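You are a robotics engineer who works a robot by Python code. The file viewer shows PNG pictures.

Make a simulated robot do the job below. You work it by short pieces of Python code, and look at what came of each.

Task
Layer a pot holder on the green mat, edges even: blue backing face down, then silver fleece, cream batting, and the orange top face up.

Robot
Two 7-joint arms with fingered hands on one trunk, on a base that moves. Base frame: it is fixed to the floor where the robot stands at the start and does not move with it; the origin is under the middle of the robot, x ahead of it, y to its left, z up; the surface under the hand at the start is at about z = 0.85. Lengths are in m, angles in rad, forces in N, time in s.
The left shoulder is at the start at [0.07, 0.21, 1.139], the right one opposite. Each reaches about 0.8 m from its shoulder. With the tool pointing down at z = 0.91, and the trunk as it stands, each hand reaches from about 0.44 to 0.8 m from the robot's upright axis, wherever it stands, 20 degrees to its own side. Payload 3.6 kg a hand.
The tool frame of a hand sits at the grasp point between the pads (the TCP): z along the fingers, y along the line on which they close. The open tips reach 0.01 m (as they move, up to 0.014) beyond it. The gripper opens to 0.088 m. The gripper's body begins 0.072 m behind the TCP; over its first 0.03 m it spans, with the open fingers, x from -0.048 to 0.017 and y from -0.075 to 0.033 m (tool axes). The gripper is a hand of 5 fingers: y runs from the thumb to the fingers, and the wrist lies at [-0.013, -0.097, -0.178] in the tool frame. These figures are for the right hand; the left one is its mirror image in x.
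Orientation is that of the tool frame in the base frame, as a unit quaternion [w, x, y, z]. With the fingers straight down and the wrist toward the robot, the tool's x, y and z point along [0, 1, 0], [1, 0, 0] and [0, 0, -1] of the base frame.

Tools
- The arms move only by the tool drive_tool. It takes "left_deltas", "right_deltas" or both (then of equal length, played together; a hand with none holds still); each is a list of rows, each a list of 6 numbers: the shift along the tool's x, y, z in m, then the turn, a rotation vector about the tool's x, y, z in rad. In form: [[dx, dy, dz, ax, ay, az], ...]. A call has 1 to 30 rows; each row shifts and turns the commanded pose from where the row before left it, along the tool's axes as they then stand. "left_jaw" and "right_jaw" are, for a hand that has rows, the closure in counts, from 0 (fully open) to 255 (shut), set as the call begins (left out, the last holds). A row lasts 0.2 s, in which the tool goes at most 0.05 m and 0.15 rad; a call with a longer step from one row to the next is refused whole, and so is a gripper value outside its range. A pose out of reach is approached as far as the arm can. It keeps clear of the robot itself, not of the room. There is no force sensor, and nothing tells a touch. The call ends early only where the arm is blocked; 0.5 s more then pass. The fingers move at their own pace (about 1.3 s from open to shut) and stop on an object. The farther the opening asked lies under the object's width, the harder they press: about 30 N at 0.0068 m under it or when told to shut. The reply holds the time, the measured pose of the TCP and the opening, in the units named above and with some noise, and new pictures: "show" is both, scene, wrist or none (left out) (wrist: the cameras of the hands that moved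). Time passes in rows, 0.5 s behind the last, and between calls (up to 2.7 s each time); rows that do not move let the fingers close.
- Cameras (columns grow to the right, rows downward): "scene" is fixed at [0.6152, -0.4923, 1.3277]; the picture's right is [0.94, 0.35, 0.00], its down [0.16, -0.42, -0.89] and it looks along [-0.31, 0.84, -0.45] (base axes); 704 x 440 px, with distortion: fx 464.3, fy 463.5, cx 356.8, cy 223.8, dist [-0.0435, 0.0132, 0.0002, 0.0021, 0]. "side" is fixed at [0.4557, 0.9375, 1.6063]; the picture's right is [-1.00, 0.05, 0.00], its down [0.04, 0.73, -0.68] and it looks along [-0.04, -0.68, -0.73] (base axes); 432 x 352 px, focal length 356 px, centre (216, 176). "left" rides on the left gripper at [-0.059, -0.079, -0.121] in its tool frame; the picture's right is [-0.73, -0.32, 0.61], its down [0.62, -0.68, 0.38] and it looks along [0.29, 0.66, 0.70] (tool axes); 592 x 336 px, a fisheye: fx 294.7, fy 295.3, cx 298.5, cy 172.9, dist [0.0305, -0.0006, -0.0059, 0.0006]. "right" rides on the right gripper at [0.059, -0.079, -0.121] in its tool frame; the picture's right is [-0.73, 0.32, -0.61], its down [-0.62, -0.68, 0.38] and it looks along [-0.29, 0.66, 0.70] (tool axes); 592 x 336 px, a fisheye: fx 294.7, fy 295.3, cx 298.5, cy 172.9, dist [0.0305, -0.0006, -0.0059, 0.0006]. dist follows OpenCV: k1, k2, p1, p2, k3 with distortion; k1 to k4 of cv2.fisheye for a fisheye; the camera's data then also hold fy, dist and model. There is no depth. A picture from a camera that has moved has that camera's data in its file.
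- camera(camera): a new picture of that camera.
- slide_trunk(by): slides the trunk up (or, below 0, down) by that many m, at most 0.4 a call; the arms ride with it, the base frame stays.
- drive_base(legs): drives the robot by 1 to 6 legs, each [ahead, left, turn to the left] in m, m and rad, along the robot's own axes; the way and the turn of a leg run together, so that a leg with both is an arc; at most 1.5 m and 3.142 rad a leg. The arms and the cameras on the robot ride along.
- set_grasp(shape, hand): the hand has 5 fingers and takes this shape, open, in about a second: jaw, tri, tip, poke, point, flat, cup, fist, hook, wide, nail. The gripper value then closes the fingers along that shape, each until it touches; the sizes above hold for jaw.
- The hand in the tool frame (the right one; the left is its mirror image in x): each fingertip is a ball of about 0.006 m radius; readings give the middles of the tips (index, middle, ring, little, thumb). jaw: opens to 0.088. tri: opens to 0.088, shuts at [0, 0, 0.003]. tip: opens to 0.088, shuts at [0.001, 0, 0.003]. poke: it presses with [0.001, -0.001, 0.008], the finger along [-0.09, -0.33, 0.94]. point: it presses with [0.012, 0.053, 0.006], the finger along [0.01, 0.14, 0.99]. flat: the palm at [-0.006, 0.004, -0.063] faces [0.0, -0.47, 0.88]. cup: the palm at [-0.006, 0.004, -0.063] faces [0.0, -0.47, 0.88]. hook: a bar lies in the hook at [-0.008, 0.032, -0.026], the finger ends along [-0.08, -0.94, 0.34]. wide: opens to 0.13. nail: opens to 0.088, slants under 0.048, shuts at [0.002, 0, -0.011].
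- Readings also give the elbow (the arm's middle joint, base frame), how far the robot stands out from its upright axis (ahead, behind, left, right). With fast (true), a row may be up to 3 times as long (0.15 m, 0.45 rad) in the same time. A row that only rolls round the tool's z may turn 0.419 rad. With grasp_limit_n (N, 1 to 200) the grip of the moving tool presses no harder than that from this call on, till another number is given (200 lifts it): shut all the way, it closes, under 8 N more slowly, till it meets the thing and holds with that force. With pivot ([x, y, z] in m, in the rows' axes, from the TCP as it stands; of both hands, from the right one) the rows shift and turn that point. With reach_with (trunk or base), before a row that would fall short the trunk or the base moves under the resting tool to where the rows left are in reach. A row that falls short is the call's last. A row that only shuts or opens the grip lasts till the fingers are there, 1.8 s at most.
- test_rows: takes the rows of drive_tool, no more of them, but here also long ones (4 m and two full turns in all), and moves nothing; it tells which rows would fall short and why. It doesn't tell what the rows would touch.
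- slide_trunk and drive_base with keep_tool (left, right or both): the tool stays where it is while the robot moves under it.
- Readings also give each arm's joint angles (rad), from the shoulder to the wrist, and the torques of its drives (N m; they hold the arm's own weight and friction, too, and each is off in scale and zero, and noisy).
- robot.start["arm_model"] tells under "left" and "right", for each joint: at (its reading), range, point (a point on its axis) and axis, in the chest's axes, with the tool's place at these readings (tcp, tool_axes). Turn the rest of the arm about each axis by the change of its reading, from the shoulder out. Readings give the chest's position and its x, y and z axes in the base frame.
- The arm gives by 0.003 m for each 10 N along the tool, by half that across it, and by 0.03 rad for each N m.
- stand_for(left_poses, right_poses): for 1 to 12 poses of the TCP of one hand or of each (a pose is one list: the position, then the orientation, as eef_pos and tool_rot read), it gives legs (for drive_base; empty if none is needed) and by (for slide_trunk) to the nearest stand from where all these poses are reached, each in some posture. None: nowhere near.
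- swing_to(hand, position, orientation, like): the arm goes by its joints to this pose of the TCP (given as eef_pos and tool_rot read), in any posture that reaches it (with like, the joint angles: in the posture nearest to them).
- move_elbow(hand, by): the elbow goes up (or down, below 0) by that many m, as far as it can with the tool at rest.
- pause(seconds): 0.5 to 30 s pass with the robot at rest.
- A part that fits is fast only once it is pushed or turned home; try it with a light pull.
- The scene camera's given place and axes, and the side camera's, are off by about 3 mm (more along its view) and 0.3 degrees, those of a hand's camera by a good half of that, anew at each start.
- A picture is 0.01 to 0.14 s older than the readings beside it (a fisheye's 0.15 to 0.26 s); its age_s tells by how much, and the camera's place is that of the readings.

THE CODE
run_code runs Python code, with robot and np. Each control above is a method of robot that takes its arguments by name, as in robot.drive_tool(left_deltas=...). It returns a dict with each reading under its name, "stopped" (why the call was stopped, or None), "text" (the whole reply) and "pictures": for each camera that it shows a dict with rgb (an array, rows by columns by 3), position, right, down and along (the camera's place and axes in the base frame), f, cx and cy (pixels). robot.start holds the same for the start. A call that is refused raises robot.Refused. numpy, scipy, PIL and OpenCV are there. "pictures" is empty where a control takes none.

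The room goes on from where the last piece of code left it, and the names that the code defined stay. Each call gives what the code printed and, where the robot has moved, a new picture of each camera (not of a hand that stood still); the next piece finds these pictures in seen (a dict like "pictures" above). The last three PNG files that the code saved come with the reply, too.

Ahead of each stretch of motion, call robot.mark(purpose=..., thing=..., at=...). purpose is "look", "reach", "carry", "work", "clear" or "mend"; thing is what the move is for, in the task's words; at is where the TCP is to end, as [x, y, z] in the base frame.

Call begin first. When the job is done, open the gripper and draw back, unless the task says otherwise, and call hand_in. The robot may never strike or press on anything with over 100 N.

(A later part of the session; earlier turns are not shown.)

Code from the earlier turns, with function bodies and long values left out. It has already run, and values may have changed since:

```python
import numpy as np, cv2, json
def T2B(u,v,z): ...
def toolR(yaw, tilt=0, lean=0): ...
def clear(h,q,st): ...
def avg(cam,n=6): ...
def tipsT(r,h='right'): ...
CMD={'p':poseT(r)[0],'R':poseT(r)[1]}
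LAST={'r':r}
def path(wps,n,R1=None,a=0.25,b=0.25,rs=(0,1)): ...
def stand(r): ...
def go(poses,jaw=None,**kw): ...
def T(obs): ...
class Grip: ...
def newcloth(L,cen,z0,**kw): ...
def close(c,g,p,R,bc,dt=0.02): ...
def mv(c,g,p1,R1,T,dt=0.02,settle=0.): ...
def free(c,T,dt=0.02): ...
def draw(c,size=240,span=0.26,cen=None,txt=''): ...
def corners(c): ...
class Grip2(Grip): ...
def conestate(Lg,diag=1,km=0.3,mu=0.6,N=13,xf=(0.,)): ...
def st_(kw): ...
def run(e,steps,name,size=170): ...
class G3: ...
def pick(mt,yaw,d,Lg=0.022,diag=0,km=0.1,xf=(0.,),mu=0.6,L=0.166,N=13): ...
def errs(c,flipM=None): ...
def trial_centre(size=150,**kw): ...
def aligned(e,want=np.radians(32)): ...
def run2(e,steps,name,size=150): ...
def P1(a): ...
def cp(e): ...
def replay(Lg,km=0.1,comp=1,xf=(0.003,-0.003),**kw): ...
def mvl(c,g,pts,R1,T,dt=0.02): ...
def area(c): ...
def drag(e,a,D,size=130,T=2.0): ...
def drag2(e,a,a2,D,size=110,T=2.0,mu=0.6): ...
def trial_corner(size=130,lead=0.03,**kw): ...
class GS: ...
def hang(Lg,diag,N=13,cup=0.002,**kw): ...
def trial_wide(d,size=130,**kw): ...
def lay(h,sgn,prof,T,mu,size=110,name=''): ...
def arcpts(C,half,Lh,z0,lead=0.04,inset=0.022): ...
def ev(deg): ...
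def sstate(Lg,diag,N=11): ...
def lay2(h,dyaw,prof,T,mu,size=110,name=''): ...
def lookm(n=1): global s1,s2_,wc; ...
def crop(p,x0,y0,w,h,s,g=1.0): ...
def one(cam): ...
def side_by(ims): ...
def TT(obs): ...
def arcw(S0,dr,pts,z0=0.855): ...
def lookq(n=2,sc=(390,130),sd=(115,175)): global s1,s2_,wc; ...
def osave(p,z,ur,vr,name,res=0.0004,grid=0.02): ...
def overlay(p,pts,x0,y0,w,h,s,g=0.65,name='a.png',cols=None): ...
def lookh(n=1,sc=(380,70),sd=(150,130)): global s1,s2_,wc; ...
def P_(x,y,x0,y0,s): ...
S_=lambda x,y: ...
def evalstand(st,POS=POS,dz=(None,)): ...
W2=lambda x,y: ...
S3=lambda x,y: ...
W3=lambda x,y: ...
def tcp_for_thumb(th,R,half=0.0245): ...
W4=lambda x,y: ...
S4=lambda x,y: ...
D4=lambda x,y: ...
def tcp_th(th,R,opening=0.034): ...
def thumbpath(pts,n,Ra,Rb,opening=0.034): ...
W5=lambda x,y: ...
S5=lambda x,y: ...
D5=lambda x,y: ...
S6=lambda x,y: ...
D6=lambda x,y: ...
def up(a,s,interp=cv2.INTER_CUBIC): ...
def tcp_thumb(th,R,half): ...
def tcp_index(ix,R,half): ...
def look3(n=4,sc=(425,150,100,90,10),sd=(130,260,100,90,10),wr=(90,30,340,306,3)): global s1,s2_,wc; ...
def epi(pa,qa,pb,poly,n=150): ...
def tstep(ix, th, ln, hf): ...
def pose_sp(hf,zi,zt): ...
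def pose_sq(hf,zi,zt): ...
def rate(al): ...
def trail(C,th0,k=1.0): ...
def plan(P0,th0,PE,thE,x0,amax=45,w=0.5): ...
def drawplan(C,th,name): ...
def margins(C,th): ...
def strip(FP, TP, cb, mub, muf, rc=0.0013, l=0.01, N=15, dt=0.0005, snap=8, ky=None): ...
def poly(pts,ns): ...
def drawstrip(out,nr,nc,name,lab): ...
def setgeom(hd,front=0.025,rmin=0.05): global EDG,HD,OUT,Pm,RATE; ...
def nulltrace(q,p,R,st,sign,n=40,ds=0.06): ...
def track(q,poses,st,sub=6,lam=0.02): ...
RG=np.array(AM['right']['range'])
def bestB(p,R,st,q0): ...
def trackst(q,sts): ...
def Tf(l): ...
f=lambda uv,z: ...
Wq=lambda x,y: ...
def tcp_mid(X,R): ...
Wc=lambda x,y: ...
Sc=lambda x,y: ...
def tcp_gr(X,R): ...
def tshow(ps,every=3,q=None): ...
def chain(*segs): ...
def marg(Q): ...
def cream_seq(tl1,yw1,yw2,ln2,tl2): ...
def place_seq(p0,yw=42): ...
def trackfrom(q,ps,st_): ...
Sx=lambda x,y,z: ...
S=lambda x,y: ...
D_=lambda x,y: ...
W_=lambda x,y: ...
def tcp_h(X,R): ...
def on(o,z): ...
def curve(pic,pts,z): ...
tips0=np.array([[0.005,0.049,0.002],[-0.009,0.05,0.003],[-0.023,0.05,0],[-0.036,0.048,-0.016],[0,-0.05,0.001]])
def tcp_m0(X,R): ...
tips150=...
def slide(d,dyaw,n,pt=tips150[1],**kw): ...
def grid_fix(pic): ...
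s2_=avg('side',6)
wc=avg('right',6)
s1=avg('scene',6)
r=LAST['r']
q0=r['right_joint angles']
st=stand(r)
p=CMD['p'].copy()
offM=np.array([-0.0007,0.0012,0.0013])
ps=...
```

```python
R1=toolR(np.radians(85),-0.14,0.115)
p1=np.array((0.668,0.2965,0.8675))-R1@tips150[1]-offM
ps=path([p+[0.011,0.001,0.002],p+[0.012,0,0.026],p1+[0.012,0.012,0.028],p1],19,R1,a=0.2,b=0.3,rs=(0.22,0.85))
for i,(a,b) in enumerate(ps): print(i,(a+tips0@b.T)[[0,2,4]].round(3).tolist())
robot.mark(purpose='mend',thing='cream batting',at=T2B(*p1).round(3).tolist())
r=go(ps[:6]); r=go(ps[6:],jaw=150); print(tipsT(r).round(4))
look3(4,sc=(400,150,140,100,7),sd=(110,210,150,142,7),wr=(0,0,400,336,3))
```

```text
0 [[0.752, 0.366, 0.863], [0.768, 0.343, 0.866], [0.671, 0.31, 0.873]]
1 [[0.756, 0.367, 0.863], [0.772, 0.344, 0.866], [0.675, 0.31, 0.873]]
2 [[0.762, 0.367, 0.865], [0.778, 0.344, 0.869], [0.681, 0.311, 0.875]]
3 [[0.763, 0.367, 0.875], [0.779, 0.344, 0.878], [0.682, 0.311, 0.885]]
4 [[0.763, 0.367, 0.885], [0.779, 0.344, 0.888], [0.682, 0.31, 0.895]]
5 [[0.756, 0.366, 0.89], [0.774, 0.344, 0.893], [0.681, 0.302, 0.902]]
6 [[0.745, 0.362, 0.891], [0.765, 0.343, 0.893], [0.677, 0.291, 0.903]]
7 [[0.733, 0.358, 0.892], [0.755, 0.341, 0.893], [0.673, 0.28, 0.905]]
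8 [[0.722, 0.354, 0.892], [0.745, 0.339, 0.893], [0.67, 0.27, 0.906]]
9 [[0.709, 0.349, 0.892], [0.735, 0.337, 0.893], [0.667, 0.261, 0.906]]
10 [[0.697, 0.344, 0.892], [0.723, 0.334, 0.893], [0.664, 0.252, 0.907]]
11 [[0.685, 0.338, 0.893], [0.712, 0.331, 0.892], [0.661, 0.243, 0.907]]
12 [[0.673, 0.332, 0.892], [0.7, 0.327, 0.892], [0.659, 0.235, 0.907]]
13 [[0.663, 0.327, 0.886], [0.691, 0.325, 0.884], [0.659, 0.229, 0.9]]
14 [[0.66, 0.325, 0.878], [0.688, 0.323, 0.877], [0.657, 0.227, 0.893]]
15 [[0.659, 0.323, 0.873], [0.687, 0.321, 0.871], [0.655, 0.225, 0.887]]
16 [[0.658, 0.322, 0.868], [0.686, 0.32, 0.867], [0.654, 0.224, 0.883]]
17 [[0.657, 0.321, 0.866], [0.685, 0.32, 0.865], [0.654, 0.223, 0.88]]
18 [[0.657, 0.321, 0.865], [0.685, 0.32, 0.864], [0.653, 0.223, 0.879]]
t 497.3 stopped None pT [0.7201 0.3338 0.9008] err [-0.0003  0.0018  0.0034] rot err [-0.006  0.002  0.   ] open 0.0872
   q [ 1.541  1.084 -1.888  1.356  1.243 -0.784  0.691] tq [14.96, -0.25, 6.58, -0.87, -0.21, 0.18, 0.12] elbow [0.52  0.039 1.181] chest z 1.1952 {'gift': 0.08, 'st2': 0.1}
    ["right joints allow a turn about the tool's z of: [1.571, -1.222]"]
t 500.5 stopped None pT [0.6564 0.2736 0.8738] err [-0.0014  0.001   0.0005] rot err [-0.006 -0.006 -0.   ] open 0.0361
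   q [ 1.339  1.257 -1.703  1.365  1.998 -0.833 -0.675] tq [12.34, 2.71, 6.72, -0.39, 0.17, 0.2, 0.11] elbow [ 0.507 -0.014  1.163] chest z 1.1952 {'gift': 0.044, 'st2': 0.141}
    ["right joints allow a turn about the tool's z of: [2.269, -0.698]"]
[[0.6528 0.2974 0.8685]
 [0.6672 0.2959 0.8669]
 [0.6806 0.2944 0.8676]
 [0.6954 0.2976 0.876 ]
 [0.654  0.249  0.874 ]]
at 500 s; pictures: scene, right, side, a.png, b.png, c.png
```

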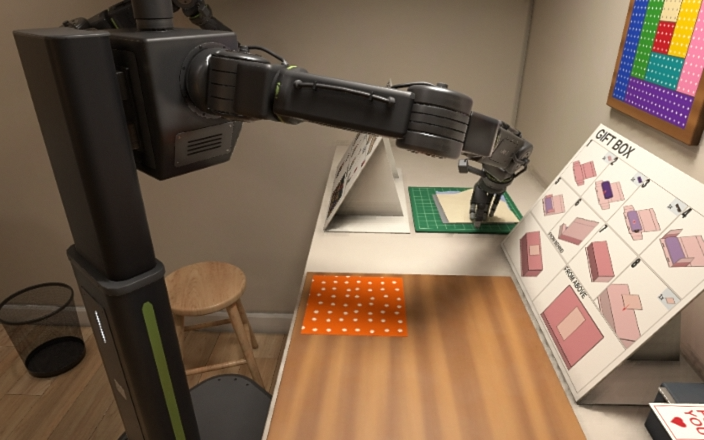

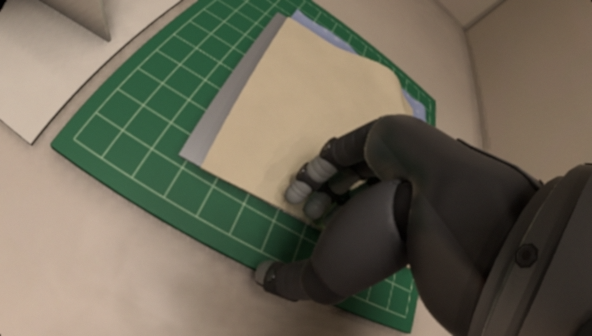

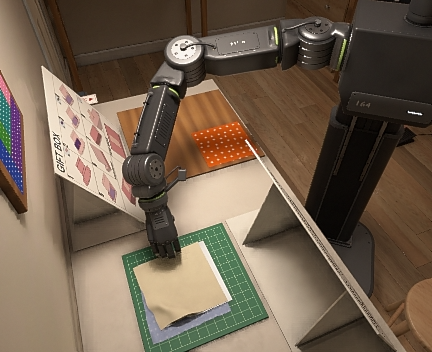

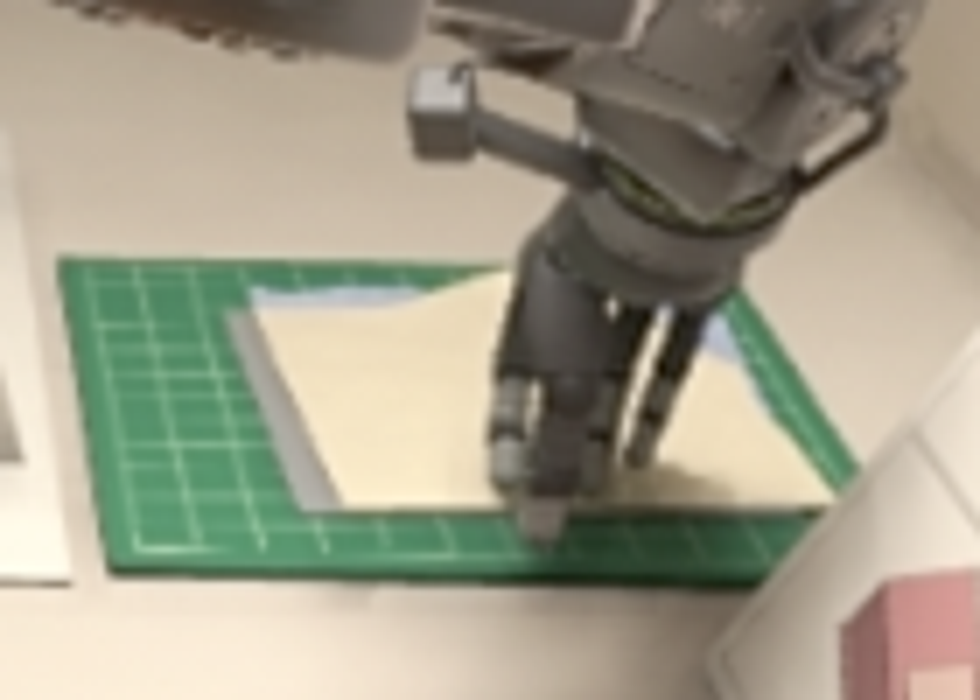

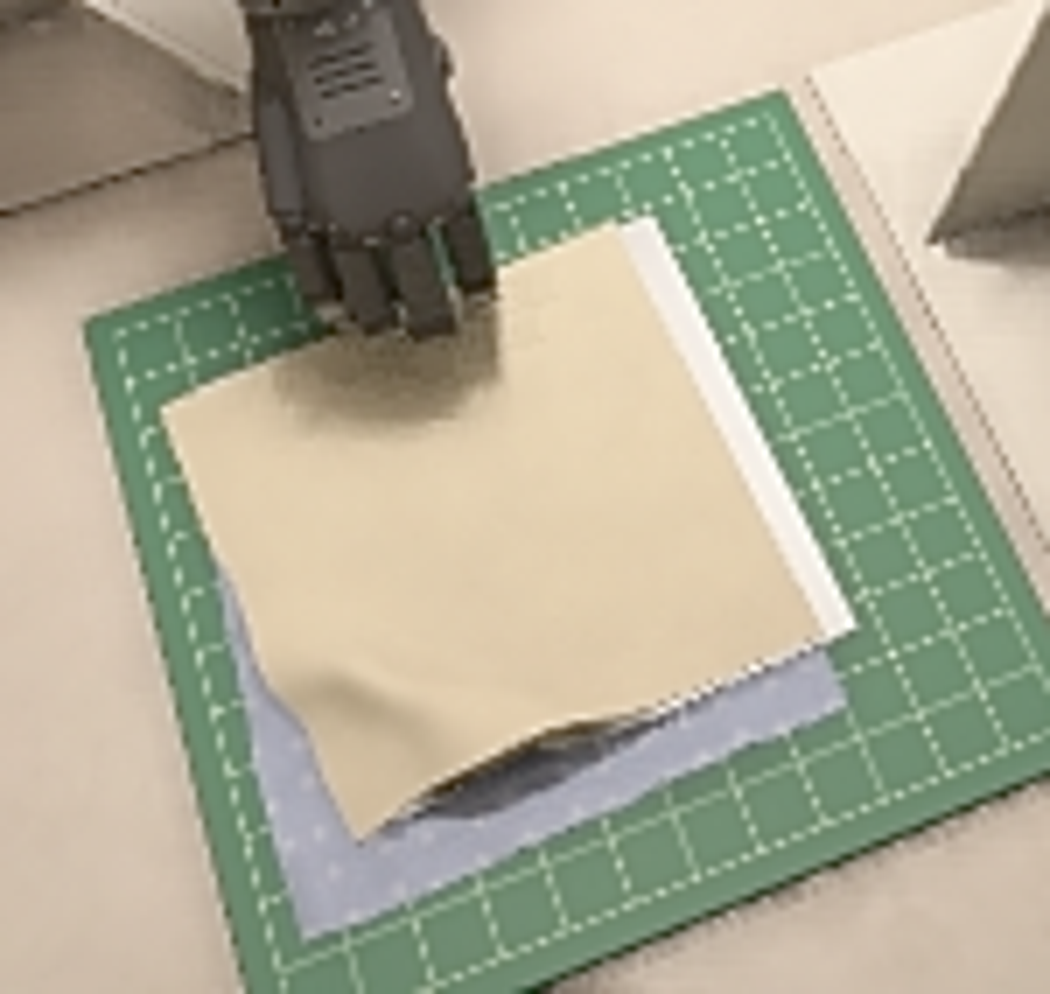

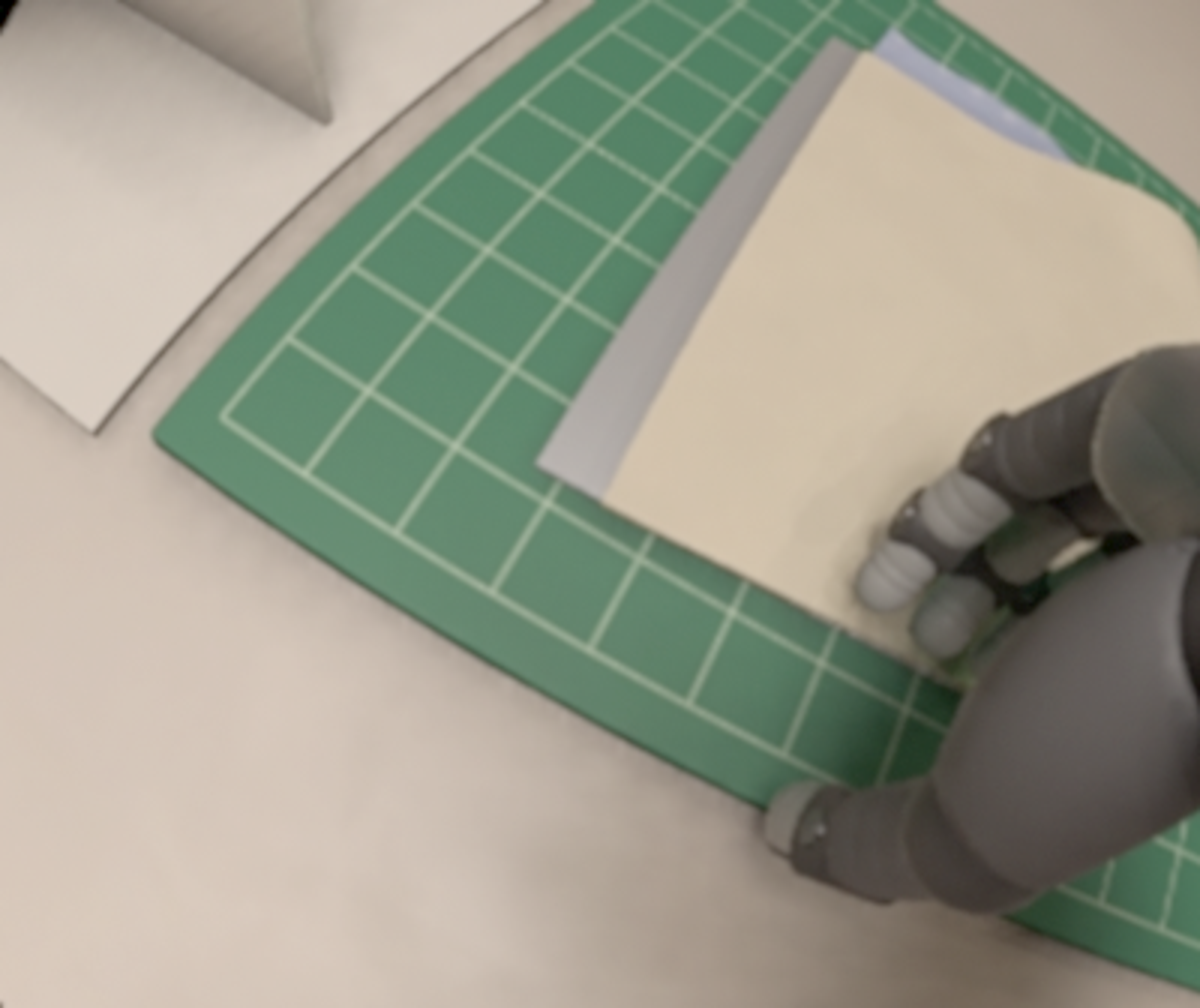

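```python
print('cream D',on(W_(607,500),0.860),'edge',on(W_(830,625),0.860),on(W_(950,685),0.860),'silver D',on(W_(538,463),0.858),'cream A',on(W_(866,51),0.86),'silver A',on(W_(835,38),0.858))
print('side: cream A',on(D_(824,634),0.860),'D',on(D_(614,223),0.860),'C',on(D_(160,409),0.860),'silver D',on(D_(650,217),0.858),'A',on(D_(857,627),0.858))
wc3=wc
c=CMD['p']+CMD['R']@tips150[1]
R1=toolR(np.radians(85),-0.14,0.15)
ps=path([c+[0,0.0003,-0.0035]-R1@tips150[1]],3,R1)
r=go(ps); print(tipsT(r).round(4))
```

```text
cream D [0.6028 0.2836 0.86  ] edge [0.6511 0.2847 0.86  ] [0.6794 0.2862 0.86  ] silver D [0.5881 0.2837 0.858 ] cream A [0.5914 0.4499 0.86  ] silver A [0.5814 0.4495 0.858 ]
side: cream A [0.5889 0.4491 0.86  ] D [0.5991 0.2861 0.86  ] C [0.762  0.2976 0.86  ] silver D [0.5862 0.2872 0.858 ] A [0.5782 0.4501 0.858 ]
t 501.6 stopped None pT [0.6565 0.2736 0.8736] err [-0.0014  0.0006  0.0035] rot err [-0.003 -0.006 -0.003] open 0.0358
   q [ 1.325  1.236 -1.691  1.316  2.051 -0.866 -0.71 ] tq [10.18, 2.89, 4.85, -0.38, 0.02, -0.09, 0.07] elbow [ 0.511 -0.008  1.16 ] chest z 1.1952 {'gift': 0.04, 'st2': 0.146}
    ["right joints allow a turn about the tool's z of: [2.443, -0.698]"]
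[[0.6527 0.2974 0.8685]
 [0.6671 0.2959 0.8663]
 [0.6805 0.2944 0.8666]
 [0.6956 0.2975 0.8745]
 [0.654  0.249  0.8739]]
at 502 s; pictures: scene, side
```

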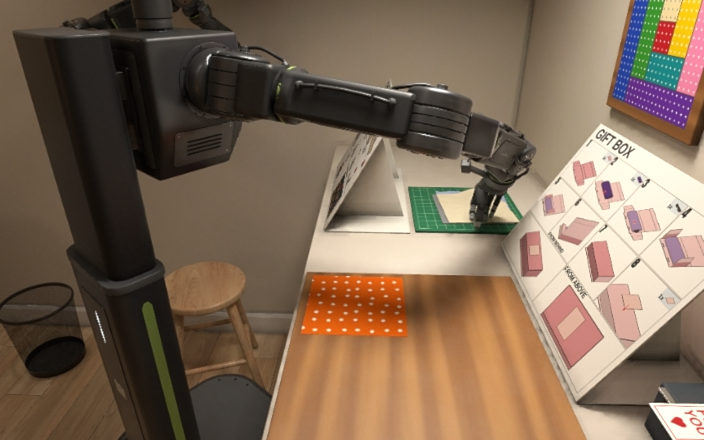

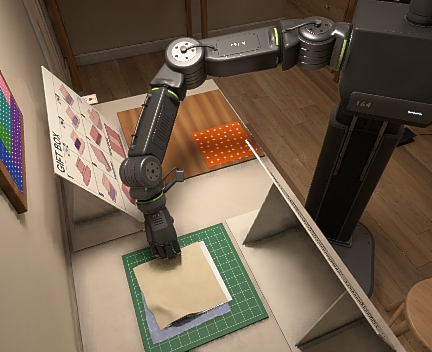

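```python
p=CMD['p'].copy()
ps=chain(([p+[0,0,0.0045]],2,None,{}),([p+[0.001,-0.0045,0.0045],p+[0.001,-0.005,0.0005]],3,None,{}))
ps+=[ps[-1]]
sv=dict(CMD); CMD['p'],CMD['R']=ps[-1]
ps+=slide((-0.0075,0,0),-0.5,5); CMD.update(sv)
robot.mark(purpose='mend',thing='cream batting',at=T2B(*ps[-1][0]).round(3).tolist())
r=go(ps); print(tipsT(r).round(4))
look3(4,sc=(400,150,140,100,7),sd=(110,210,150,142,7),wr=(0,0,400,336,3))
```

```text
t 504.3 stopped None pT [0.6507 0.2693 0.8727] err [-0.0005  0.0012  0.0021] rot err [-0.001 -0.005 -0.001] open 0.0348
   q [ 1.319  1.265 -1.689  1.365  2.028 -0.848 -0.679] tq [10.56, 2.27, 5.48, 0.2, 0.25, 0.0, 0.13] elbow [ 0.508 -0.019  1.163] chest z 1.1952 {'gift': 0.042, 'st2': 0.141}
    ["right joints allow a turn about the tool's z of: [2.269, -0.698]"]
[[0.6472 0.2931 0.8675]
 [0.6613 0.2896 0.8651]
 [0.6749 0.2898 0.8656]
 [0.69   0.2928 0.8734]
 [0.648  0.2447 0.873 ]]
at 504 s; pictures: scene, right, side, a.png, b.png, c.png
```

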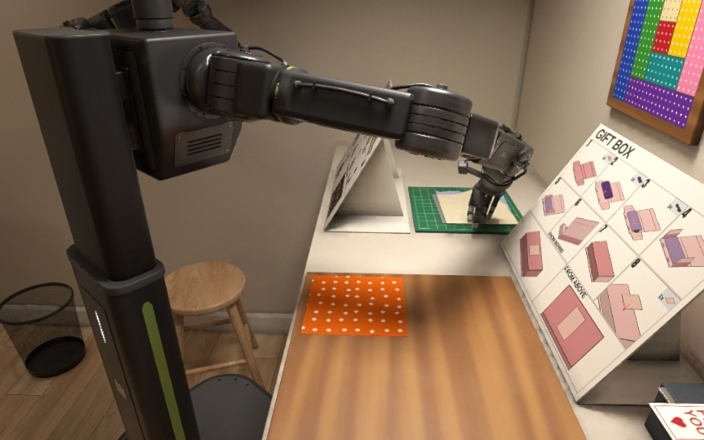

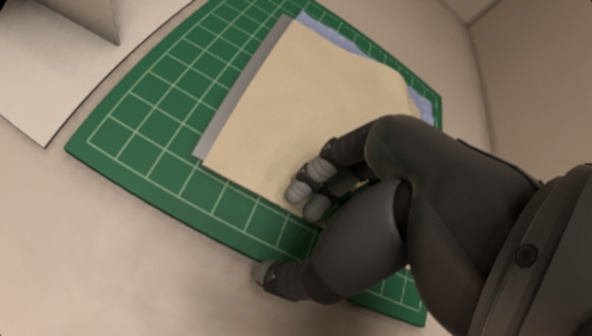

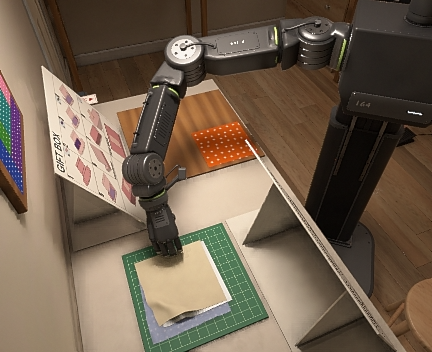

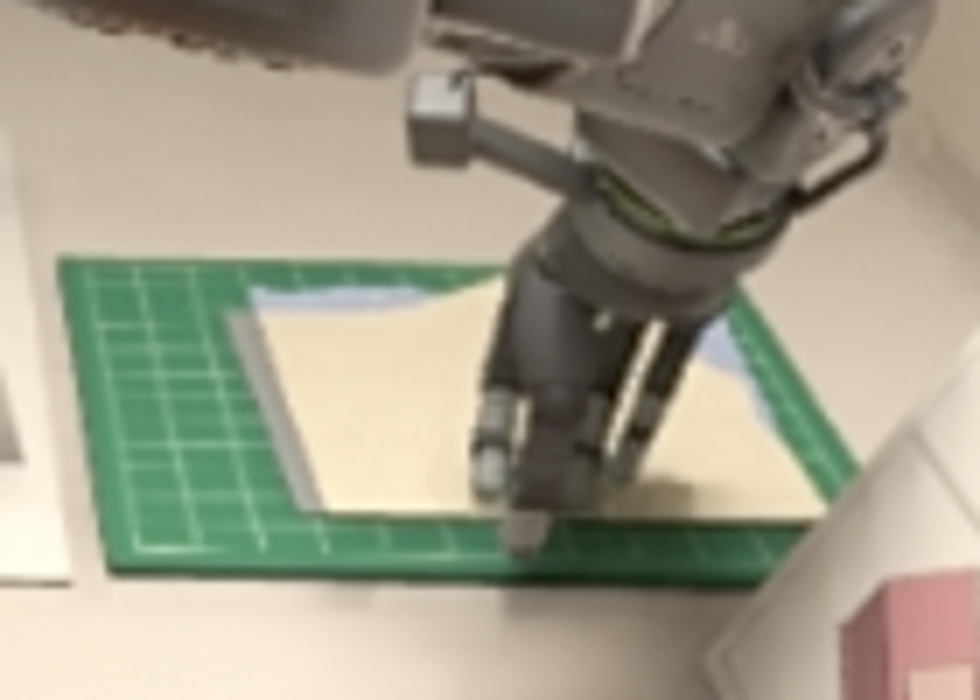

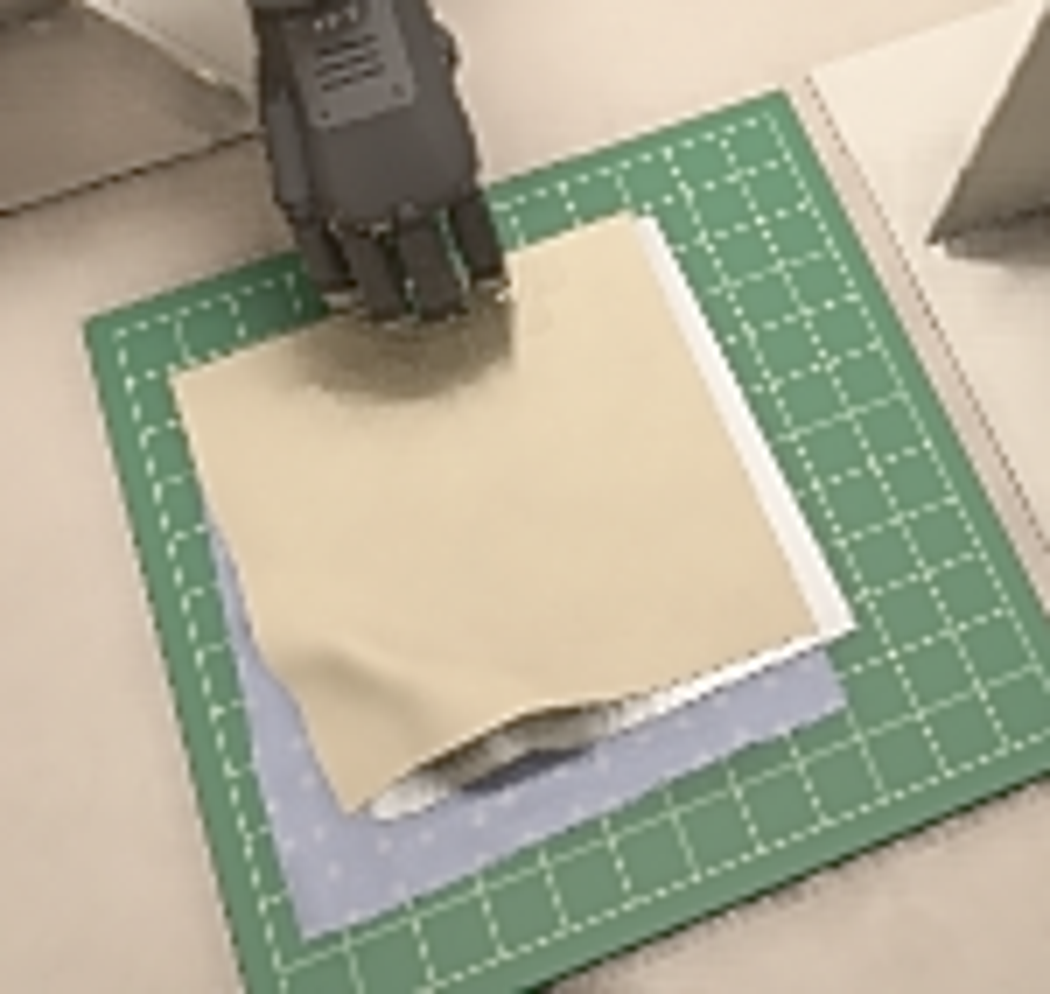

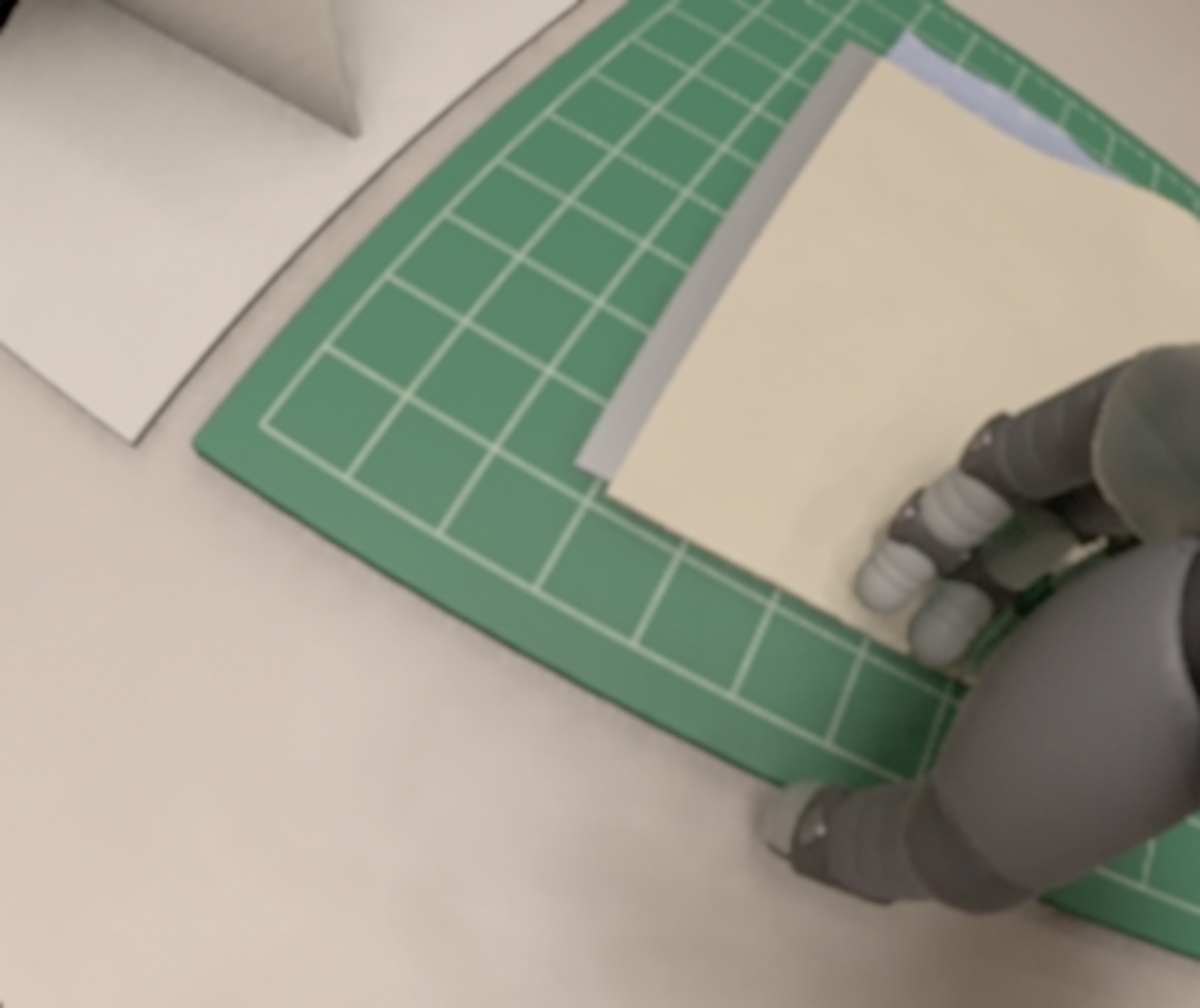

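```python
print('wrist: cream D',on(W_(605,494),0.860),'silver D',on(W_(576,463),0.858),'cream A',on(W_(883,57),0.86),'silver A',on(W_(848,43),0.858))
print('side: cream A',on(D_(818,628),0.860),'D',on(D_(630,210),0.860),'C',on(D_(170,378),0.860),'B',on(D_(347,813),0.860),'silver D',on(D_(650,217),0.858),'A',on(D_(857,627),0.858),'B',on(D_(377,822),0.858))
osave(s2_,0.860,(0.56,0.79),(0.27,0.50),'a.png',0.00025,0.02)
```

```text
wrist: cream D [0.5967 0.2811 0.86  ] silver D [0.5889 0.2846 0.858 ] cream A [0.5928 0.4486 0.86  ] silver A [0.5815 0.4481 0.858 ]
side: cream A [0.5899 0.4467 0.86  ] D [0.5921 0.2832 0.86  ] C [0.7563 0.2877 0.86  ] B [0.7402 0.4469 0.86  ] silver D [0.5862 0.2872 0.858 ] A [0.5782 0.4501 0.858 ] B [0.7327 0.4519 0.858 ]
at 504 s; pictures: a.png
```

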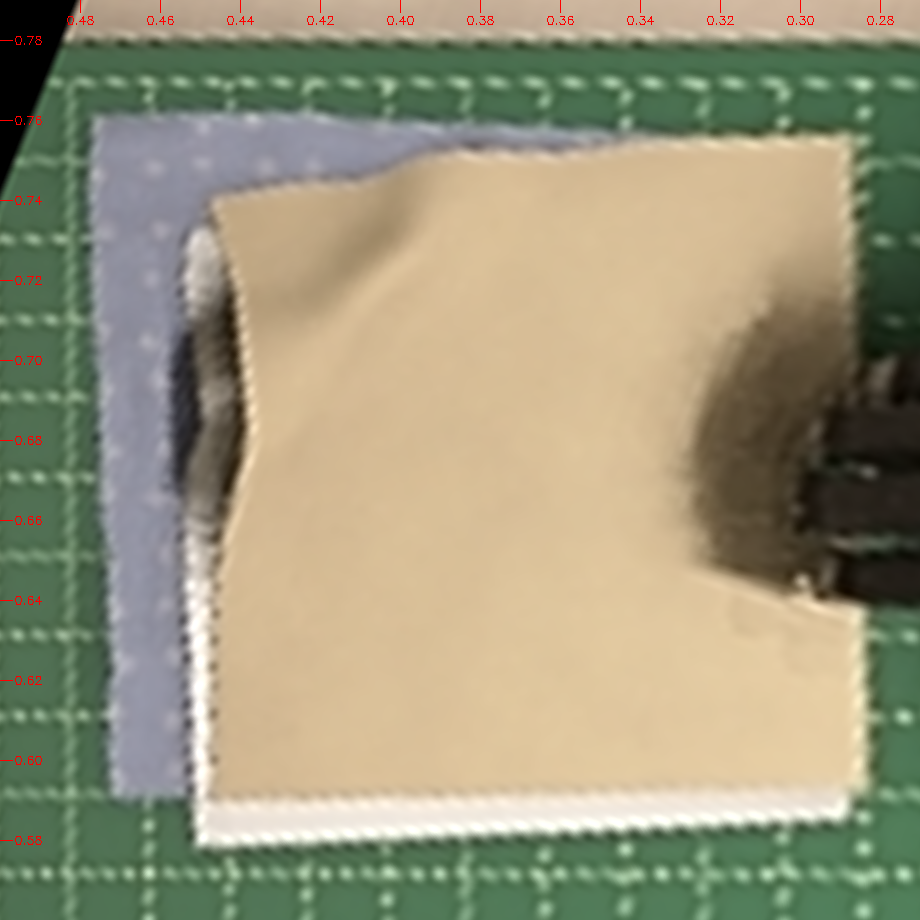

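```python
ptc=(tips150[1]+tips150[2])/2
ps=slide((-0.0058,0.0038,-0.0004),4.0,5,pt=ptc)
Q=tshow(ps,5)
robot.mark(purpose='mend',thing='cream batting',at=T2B(*ps[-1][0]).round(3).tolist())
r=go(ps); print(tipsT(r).round(4))
look3(4,sc=(400,150,140,100,7),sd=(110,210,150,142,7),wr=(0,0,400,336,3))
osave(s2_,0.860,(0.56,0.79),(0.27,0.50),'a.png',0.00025,0.02)
```

```text
[0.647 0.271 0.87 ] [ 1.31  1.25 -1.68  1.35  2.05 -0.88 -0.75] m0.53 g0.046 s0.141
[0.647 0.271 0.87 ] [ 1.31  1.25 -1.68  1.35  2.05 -0.88 -0.75] m0.53 g0.046 s0.141
t 505.8 stopped None pT [0.6462 0.2699 0.8722] err [-0.0008 -0.0008  0.002 ] rot err [-0.009 -0.001  0.009] open 0.0353
   q [ 1.353  1.253 -1.737  1.353  2.073 -0.862 -0.757] tq [9.53, 0.81, 4.28, 0.54, 0.33, -0.08, 0.07] elbow [ 0.509 -0.013  1.165] chest z 1.1959 {'gift': 0.045, 'st2': 0.142}
    ["right joints allow a turn about the tool's z of: [2.443, -0.698]"]
[[0.6413 0.2935 0.8672]
 [0.6553 0.2919 0.8648]
 [0.6692 0.2918 0.8652]
 [0.6841 0.2957 0.873 ]
 [0.645  0.2452 0.8724]]
at 506 s; pictures: scene, right, side, b.png, c.png, a.png
```

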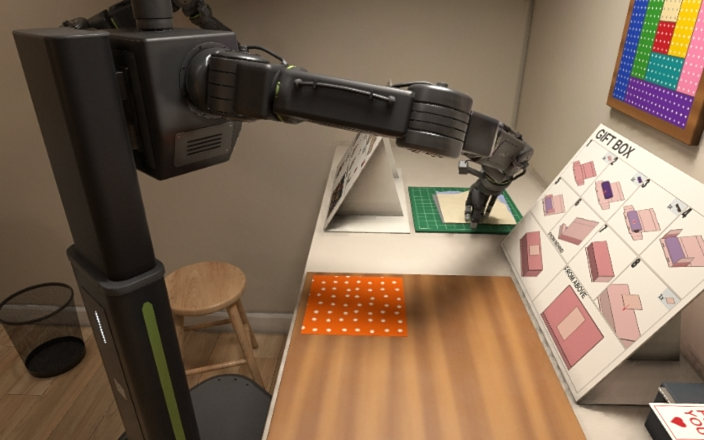

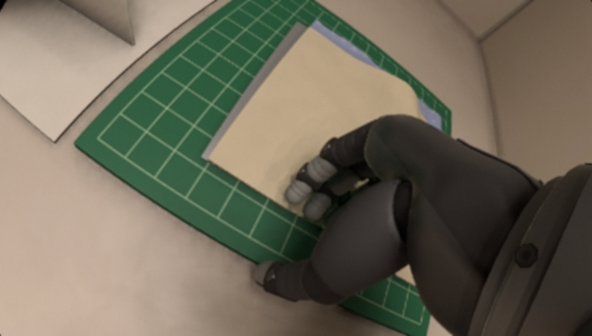

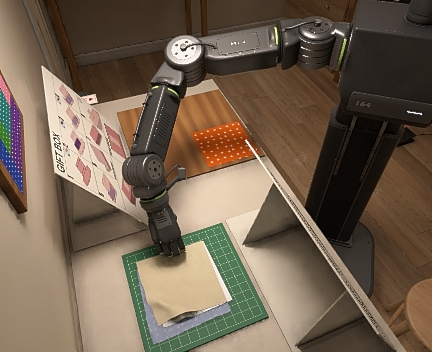

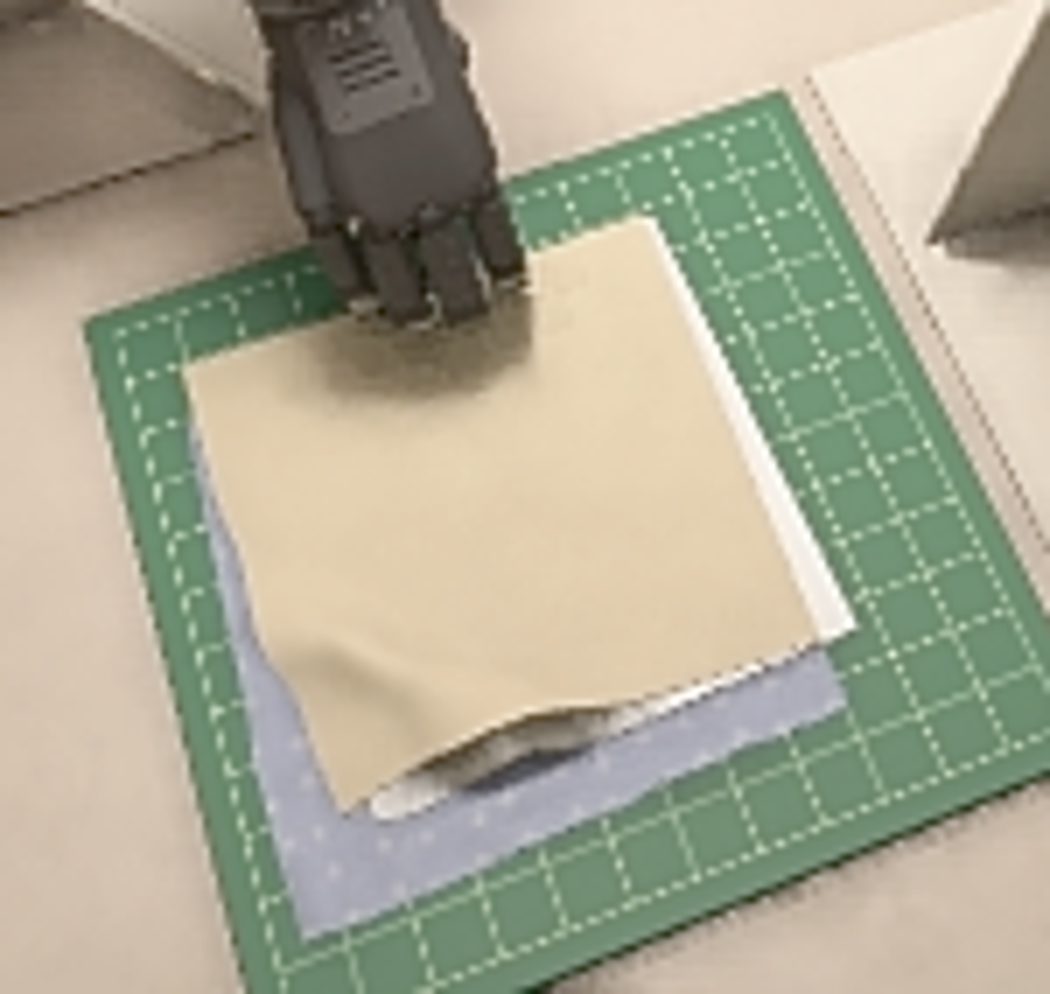

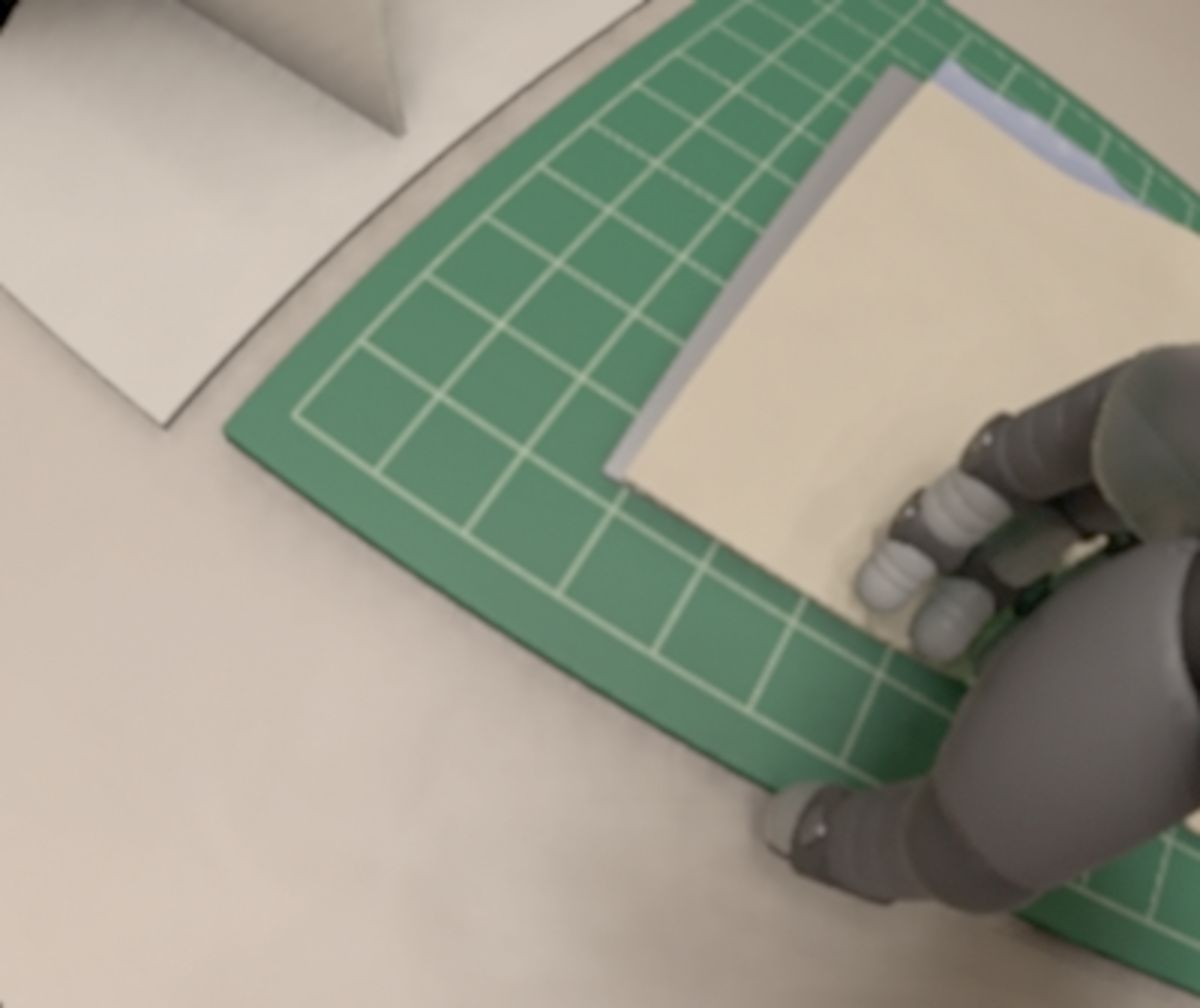

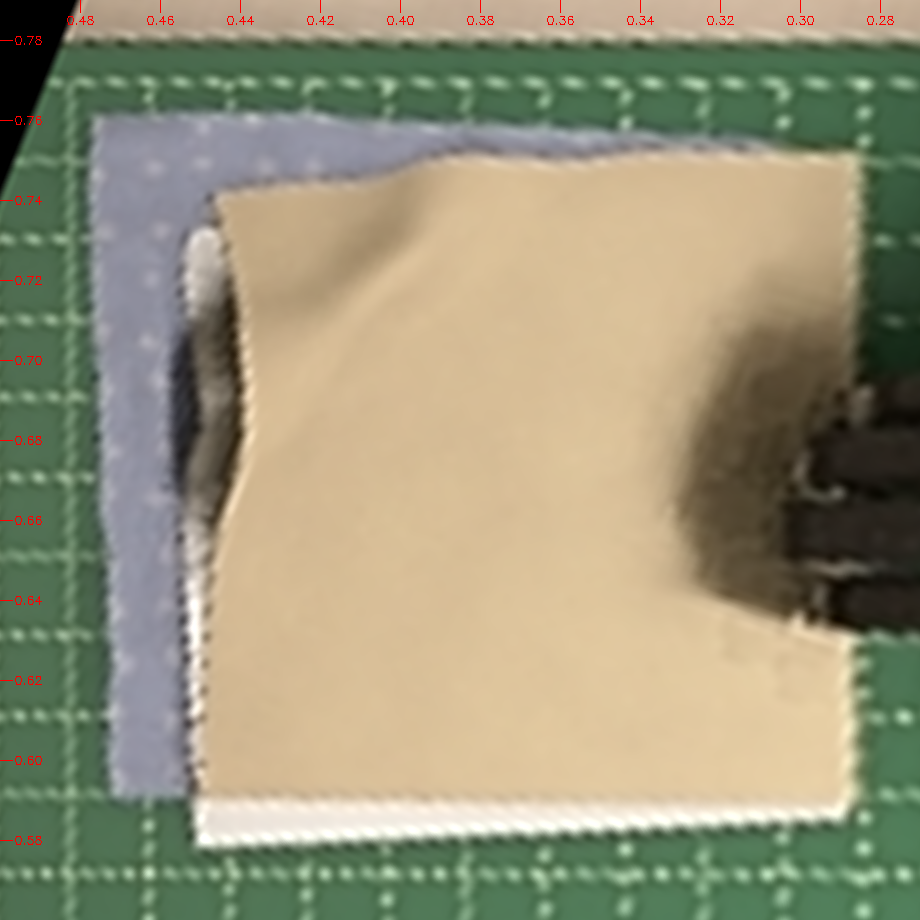

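```python
r=LAST['r']; q0=r['right_joint angles']; st=stand(r); p=CMD['p'].copy()
offM=np.array([-0.001,0.0015,0.001]); th=np.array([0.0,-0.0245,0.0026])
for yaw in (70,80,90):
  for tilt,lean in ((0.12,0.1),(0.12,0.25)):
        R1=toolR(np.radians(yaw),tilt,lean)
        p1=np.array((0.595,0.437,0.8675))-R1@th-offM
        ps=chain(([p+[0,0,0.012],(p+p1)/2+[0.0,0,0.032],p1+[0,-0.003,0.016],p1],18,R1,dict(rs=(0.15,0.85))),([p1+[-0.02,-0.003,-0.002]],6,R1,{}))
        Q=track(q0,ps,st); c=[clear('right',q,st) for q in Q[2::2]]+[clear('right',Q[-1],st)]
        print(yaw,tilt,lean,Q[-1].round(2),'g%.3f s%.3f'%(min(x['gift'] for x in c),min(x['st2'] for x in c)),'marg',np.minimum(Q-RG[:,0],RG[:,1]-Q).min().round(2),(p1+offM+tips150@R1.T).round(3).tolist())
```

```text
70 0.12 0.1 [ 1.4   0.97 -1.85  1.54  1.18 -0.39  0.52] g0.053 s0.034 marg 0.51 [[0.608, 0.485, 0.873], [0.62, 0.479, 0.872], [0.633, 0.476, 0.873], [0.647, 0.47, 0.882], [0.595, 0.437, 0.867]]
70 0.12 0.25 [ 1.4   0.97 -1.87  1.45  1.76 -0.33  0.05] g0.053 s0.042 marg 0.51 [[0.608, 0.485, 0.873], [0.62, 0.48, 0.871], [0.633, 0.476, 0.87], [0.648, 0.47, 0.877], [0.595, 0.437, 0.867]]
80 0.12 0.1 [ 1.4   0.96 -1.85  1.47  1.66 -0.37 -0.06] g0.053 s0.032 marg 0.51 [[0.599, 0.486, 0.873], [0.613, 0.483, 0.872], [0.626, 0.482, 0.873], [0.64, 0.478, 0.882], [0.595, 0.437, 0.867]]
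80 0.12 0.25 [ 1.31  0.94 -1.72  1.35  2.07 -0.48 -0.43] g0.053 s0.046 marg 0.51 [[0.599, 0.486, 0.873], [0.612, 0.483, 0.871], [0.626, 0.482, 0.87], [0.641, 0.479, 0.877], [0.595, 0.437, 0.867]]
90 0.12 0.1 [ 1.33  0.94 -1.73  1.38  1.97 -0.5  -0.53] g0.053 s0.036 marg 0.52 [[0.591, 0.486, 0.873], [0.604, 0.486, 0.872], [0.618, 0.486, 0.873], [0.632, 0.486, 0.882], [0.595, 0.437, 0.867]]
90 0.12 0.25 [ 1.26  0.9  -1.63  1.24  2.22 -0.65 -0.73] g0.053 s0.054 marg 0.52 [[0.591, 0.486, 0.873], [0.604, 0.486, 0.871], [0.617, 0.487, 0.87], [0.633, 0.486, 0.877], [0.595, 0.437, 0.867]]
at 506 s; pictures: none, as the robot has not moved
```

```python
R1=toolR(np.radians(88),0.10,0.25)
p1=np.array((0.595,0.437,0.8680))-R1@th-offM
ps=path([p+[0,0,0.014],(p+p1)/2+[0.0,0,0.032],p1+[0,-0.003,0.016],p1],18,R1,rs=(0.15,0.85),a=0.25,b=0.3)
for i,(a,b) in enumerate(ps): print(i,(a+tips150@b.T)[[0,2,4]].round(3).tolist())
Q=tshow(ps,4)
robot.mark(purpose='mend',thing='cream batting',at=T2B(*p1).round(3).tolist())
r=go(ps); print(tipsT(r).round(4))
look3(4,sc=(400,150,140,100,7),sd=(110,210,150,142,7),wr=(0,0,400,336,3))
```

```text
0 [[0.643, 0.295, 0.866], [0.67, 0.295, 0.865], [0.646, 0.246, 0.873]]
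1 [[0.643, 0.295, 0.871], [0.67, 0.295, 0.871], [0.646, 0.246, 0.878]]
2 [[0.642, 0.296, 0.881], [0.669, 0.296, 0.88], [0.645, 0.247, 0.888]]
3 [[0.639, 0.308, 0.887], [0.666, 0.308, 0.886], [0.642, 0.259, 0.894]]
4 [[0.635, 0.324, 0.891], [0.662, 0.324, 0.89], [0.638, 0.275, 0.897]]
5 [[0.631, 0.341, 0.895], [0.658, 0.341, 0.893], [0.633, 0.292, 0.899]]
6 [[0.626, 0.358, 0.897], [0.653, 0.358, 0.895], [0.629, 0.309, 0.9]]
7 [[0.622, 0.376, 0.899], [0.649, 0.375, 0.897], [0.624, 0.326, 0.901]]
8 [[0.617, 0.393, 0.9], [0.644, 0.392, 0.898], [0.62, 0.343, 0.9]]
9 [[0.612, 0.41, 0.9], [0.639, 0.409, 0.898], [0.615, 0.36, 0.899]]
10 [[0.608, 0.427, 0.9], [0.634, 0.426, 0.897], [0.61, 0.377, 0.897]]
11 [[0.603, 0.443, 0.898], [0.63, 0.443, 0.895], [0.605, 0.394, 0.895]]
12 [[0.598, 0.46, 0.896], [0.625, 0.46, 0.893], [0.6, 0.411, 0.891]]
13 [[0.595, 0.474, 0.893], [0.621, 0.473, 0.889], [0.597, 0.424, 0.887]]
14 [[0.593, 0.482, 0.886], [0.62, 0.482, 0.883], [0.596, 0.433, 0.881]]
15 [[0.593, 0.484, 0.878], [0.62, 0.484, 0.875], [0.596, 0.435, 0.873]]
16 [[0.593, 0.485, 0.873], [0.62, 0.484, 0.87], [0.596, 0.435, 0.868]]
17 [[0.593, 0.485, 0.872], [0.62, 0.484, 0.868], [0.596, 0.435, 0.866]]
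[0.644 0.284 0.894] [ 1.41  1.25 -1.73  1.39  2.03 -0.9  -0.68] m0.51 g0.064 s0.125
[0.626 0.351 0.903] [ 1.39  1.14 -1.7   1.35  2.09 -0.83 -0.64] m0.58 g0.091 s0.109
[0.607 0.418 0.9  ] [ 1.34  1.   -1.65  1.27  2.17 -0.74 -0.66] m0.67 g0.117 s0.081
[0.597 0.459 0.878] [ 1.28  0.87 -1.62  1.15  2.22 -0.7  -0.71] m0.65 g0.128 s0.063
[0.597 0.46  0.872] [ 1.27  0.86 -1.62  1.14  2.22 -0.69 -0.73] m0.64 g0.126 s0.061
t 509.7 stopped None pT [0.5956 0.4617 0.8719] err [-0.0019  0.0021 -0.0001] rot err [-0.002 -0.001 -0.002] open 0.0356
   q [ 1.258  0.86  -1.59   1.136  2.201 -0.712 -0.716] tq [15.79, 2.35, 6.65, 0.0, 0.24, 0.21, 0.06] elbow [0.514 0.099 1.127] chest z 1.1948 {'gift': 0.128, 'st2': 0.061}
    ["right joints allow a turn about the tool's z of: [0.349, -0.524]"]
[[0.5905 0.4858 0.8731]
 [0.6049 0.486  0.8684]
 [0.618  0.485  0.8682]
 [0.6336 0.4871 0.8753]
 [0.5941 0.4377 0.8664]]
at 510 s; pictures: scene, right, side, a.png, b.png, c.png
```

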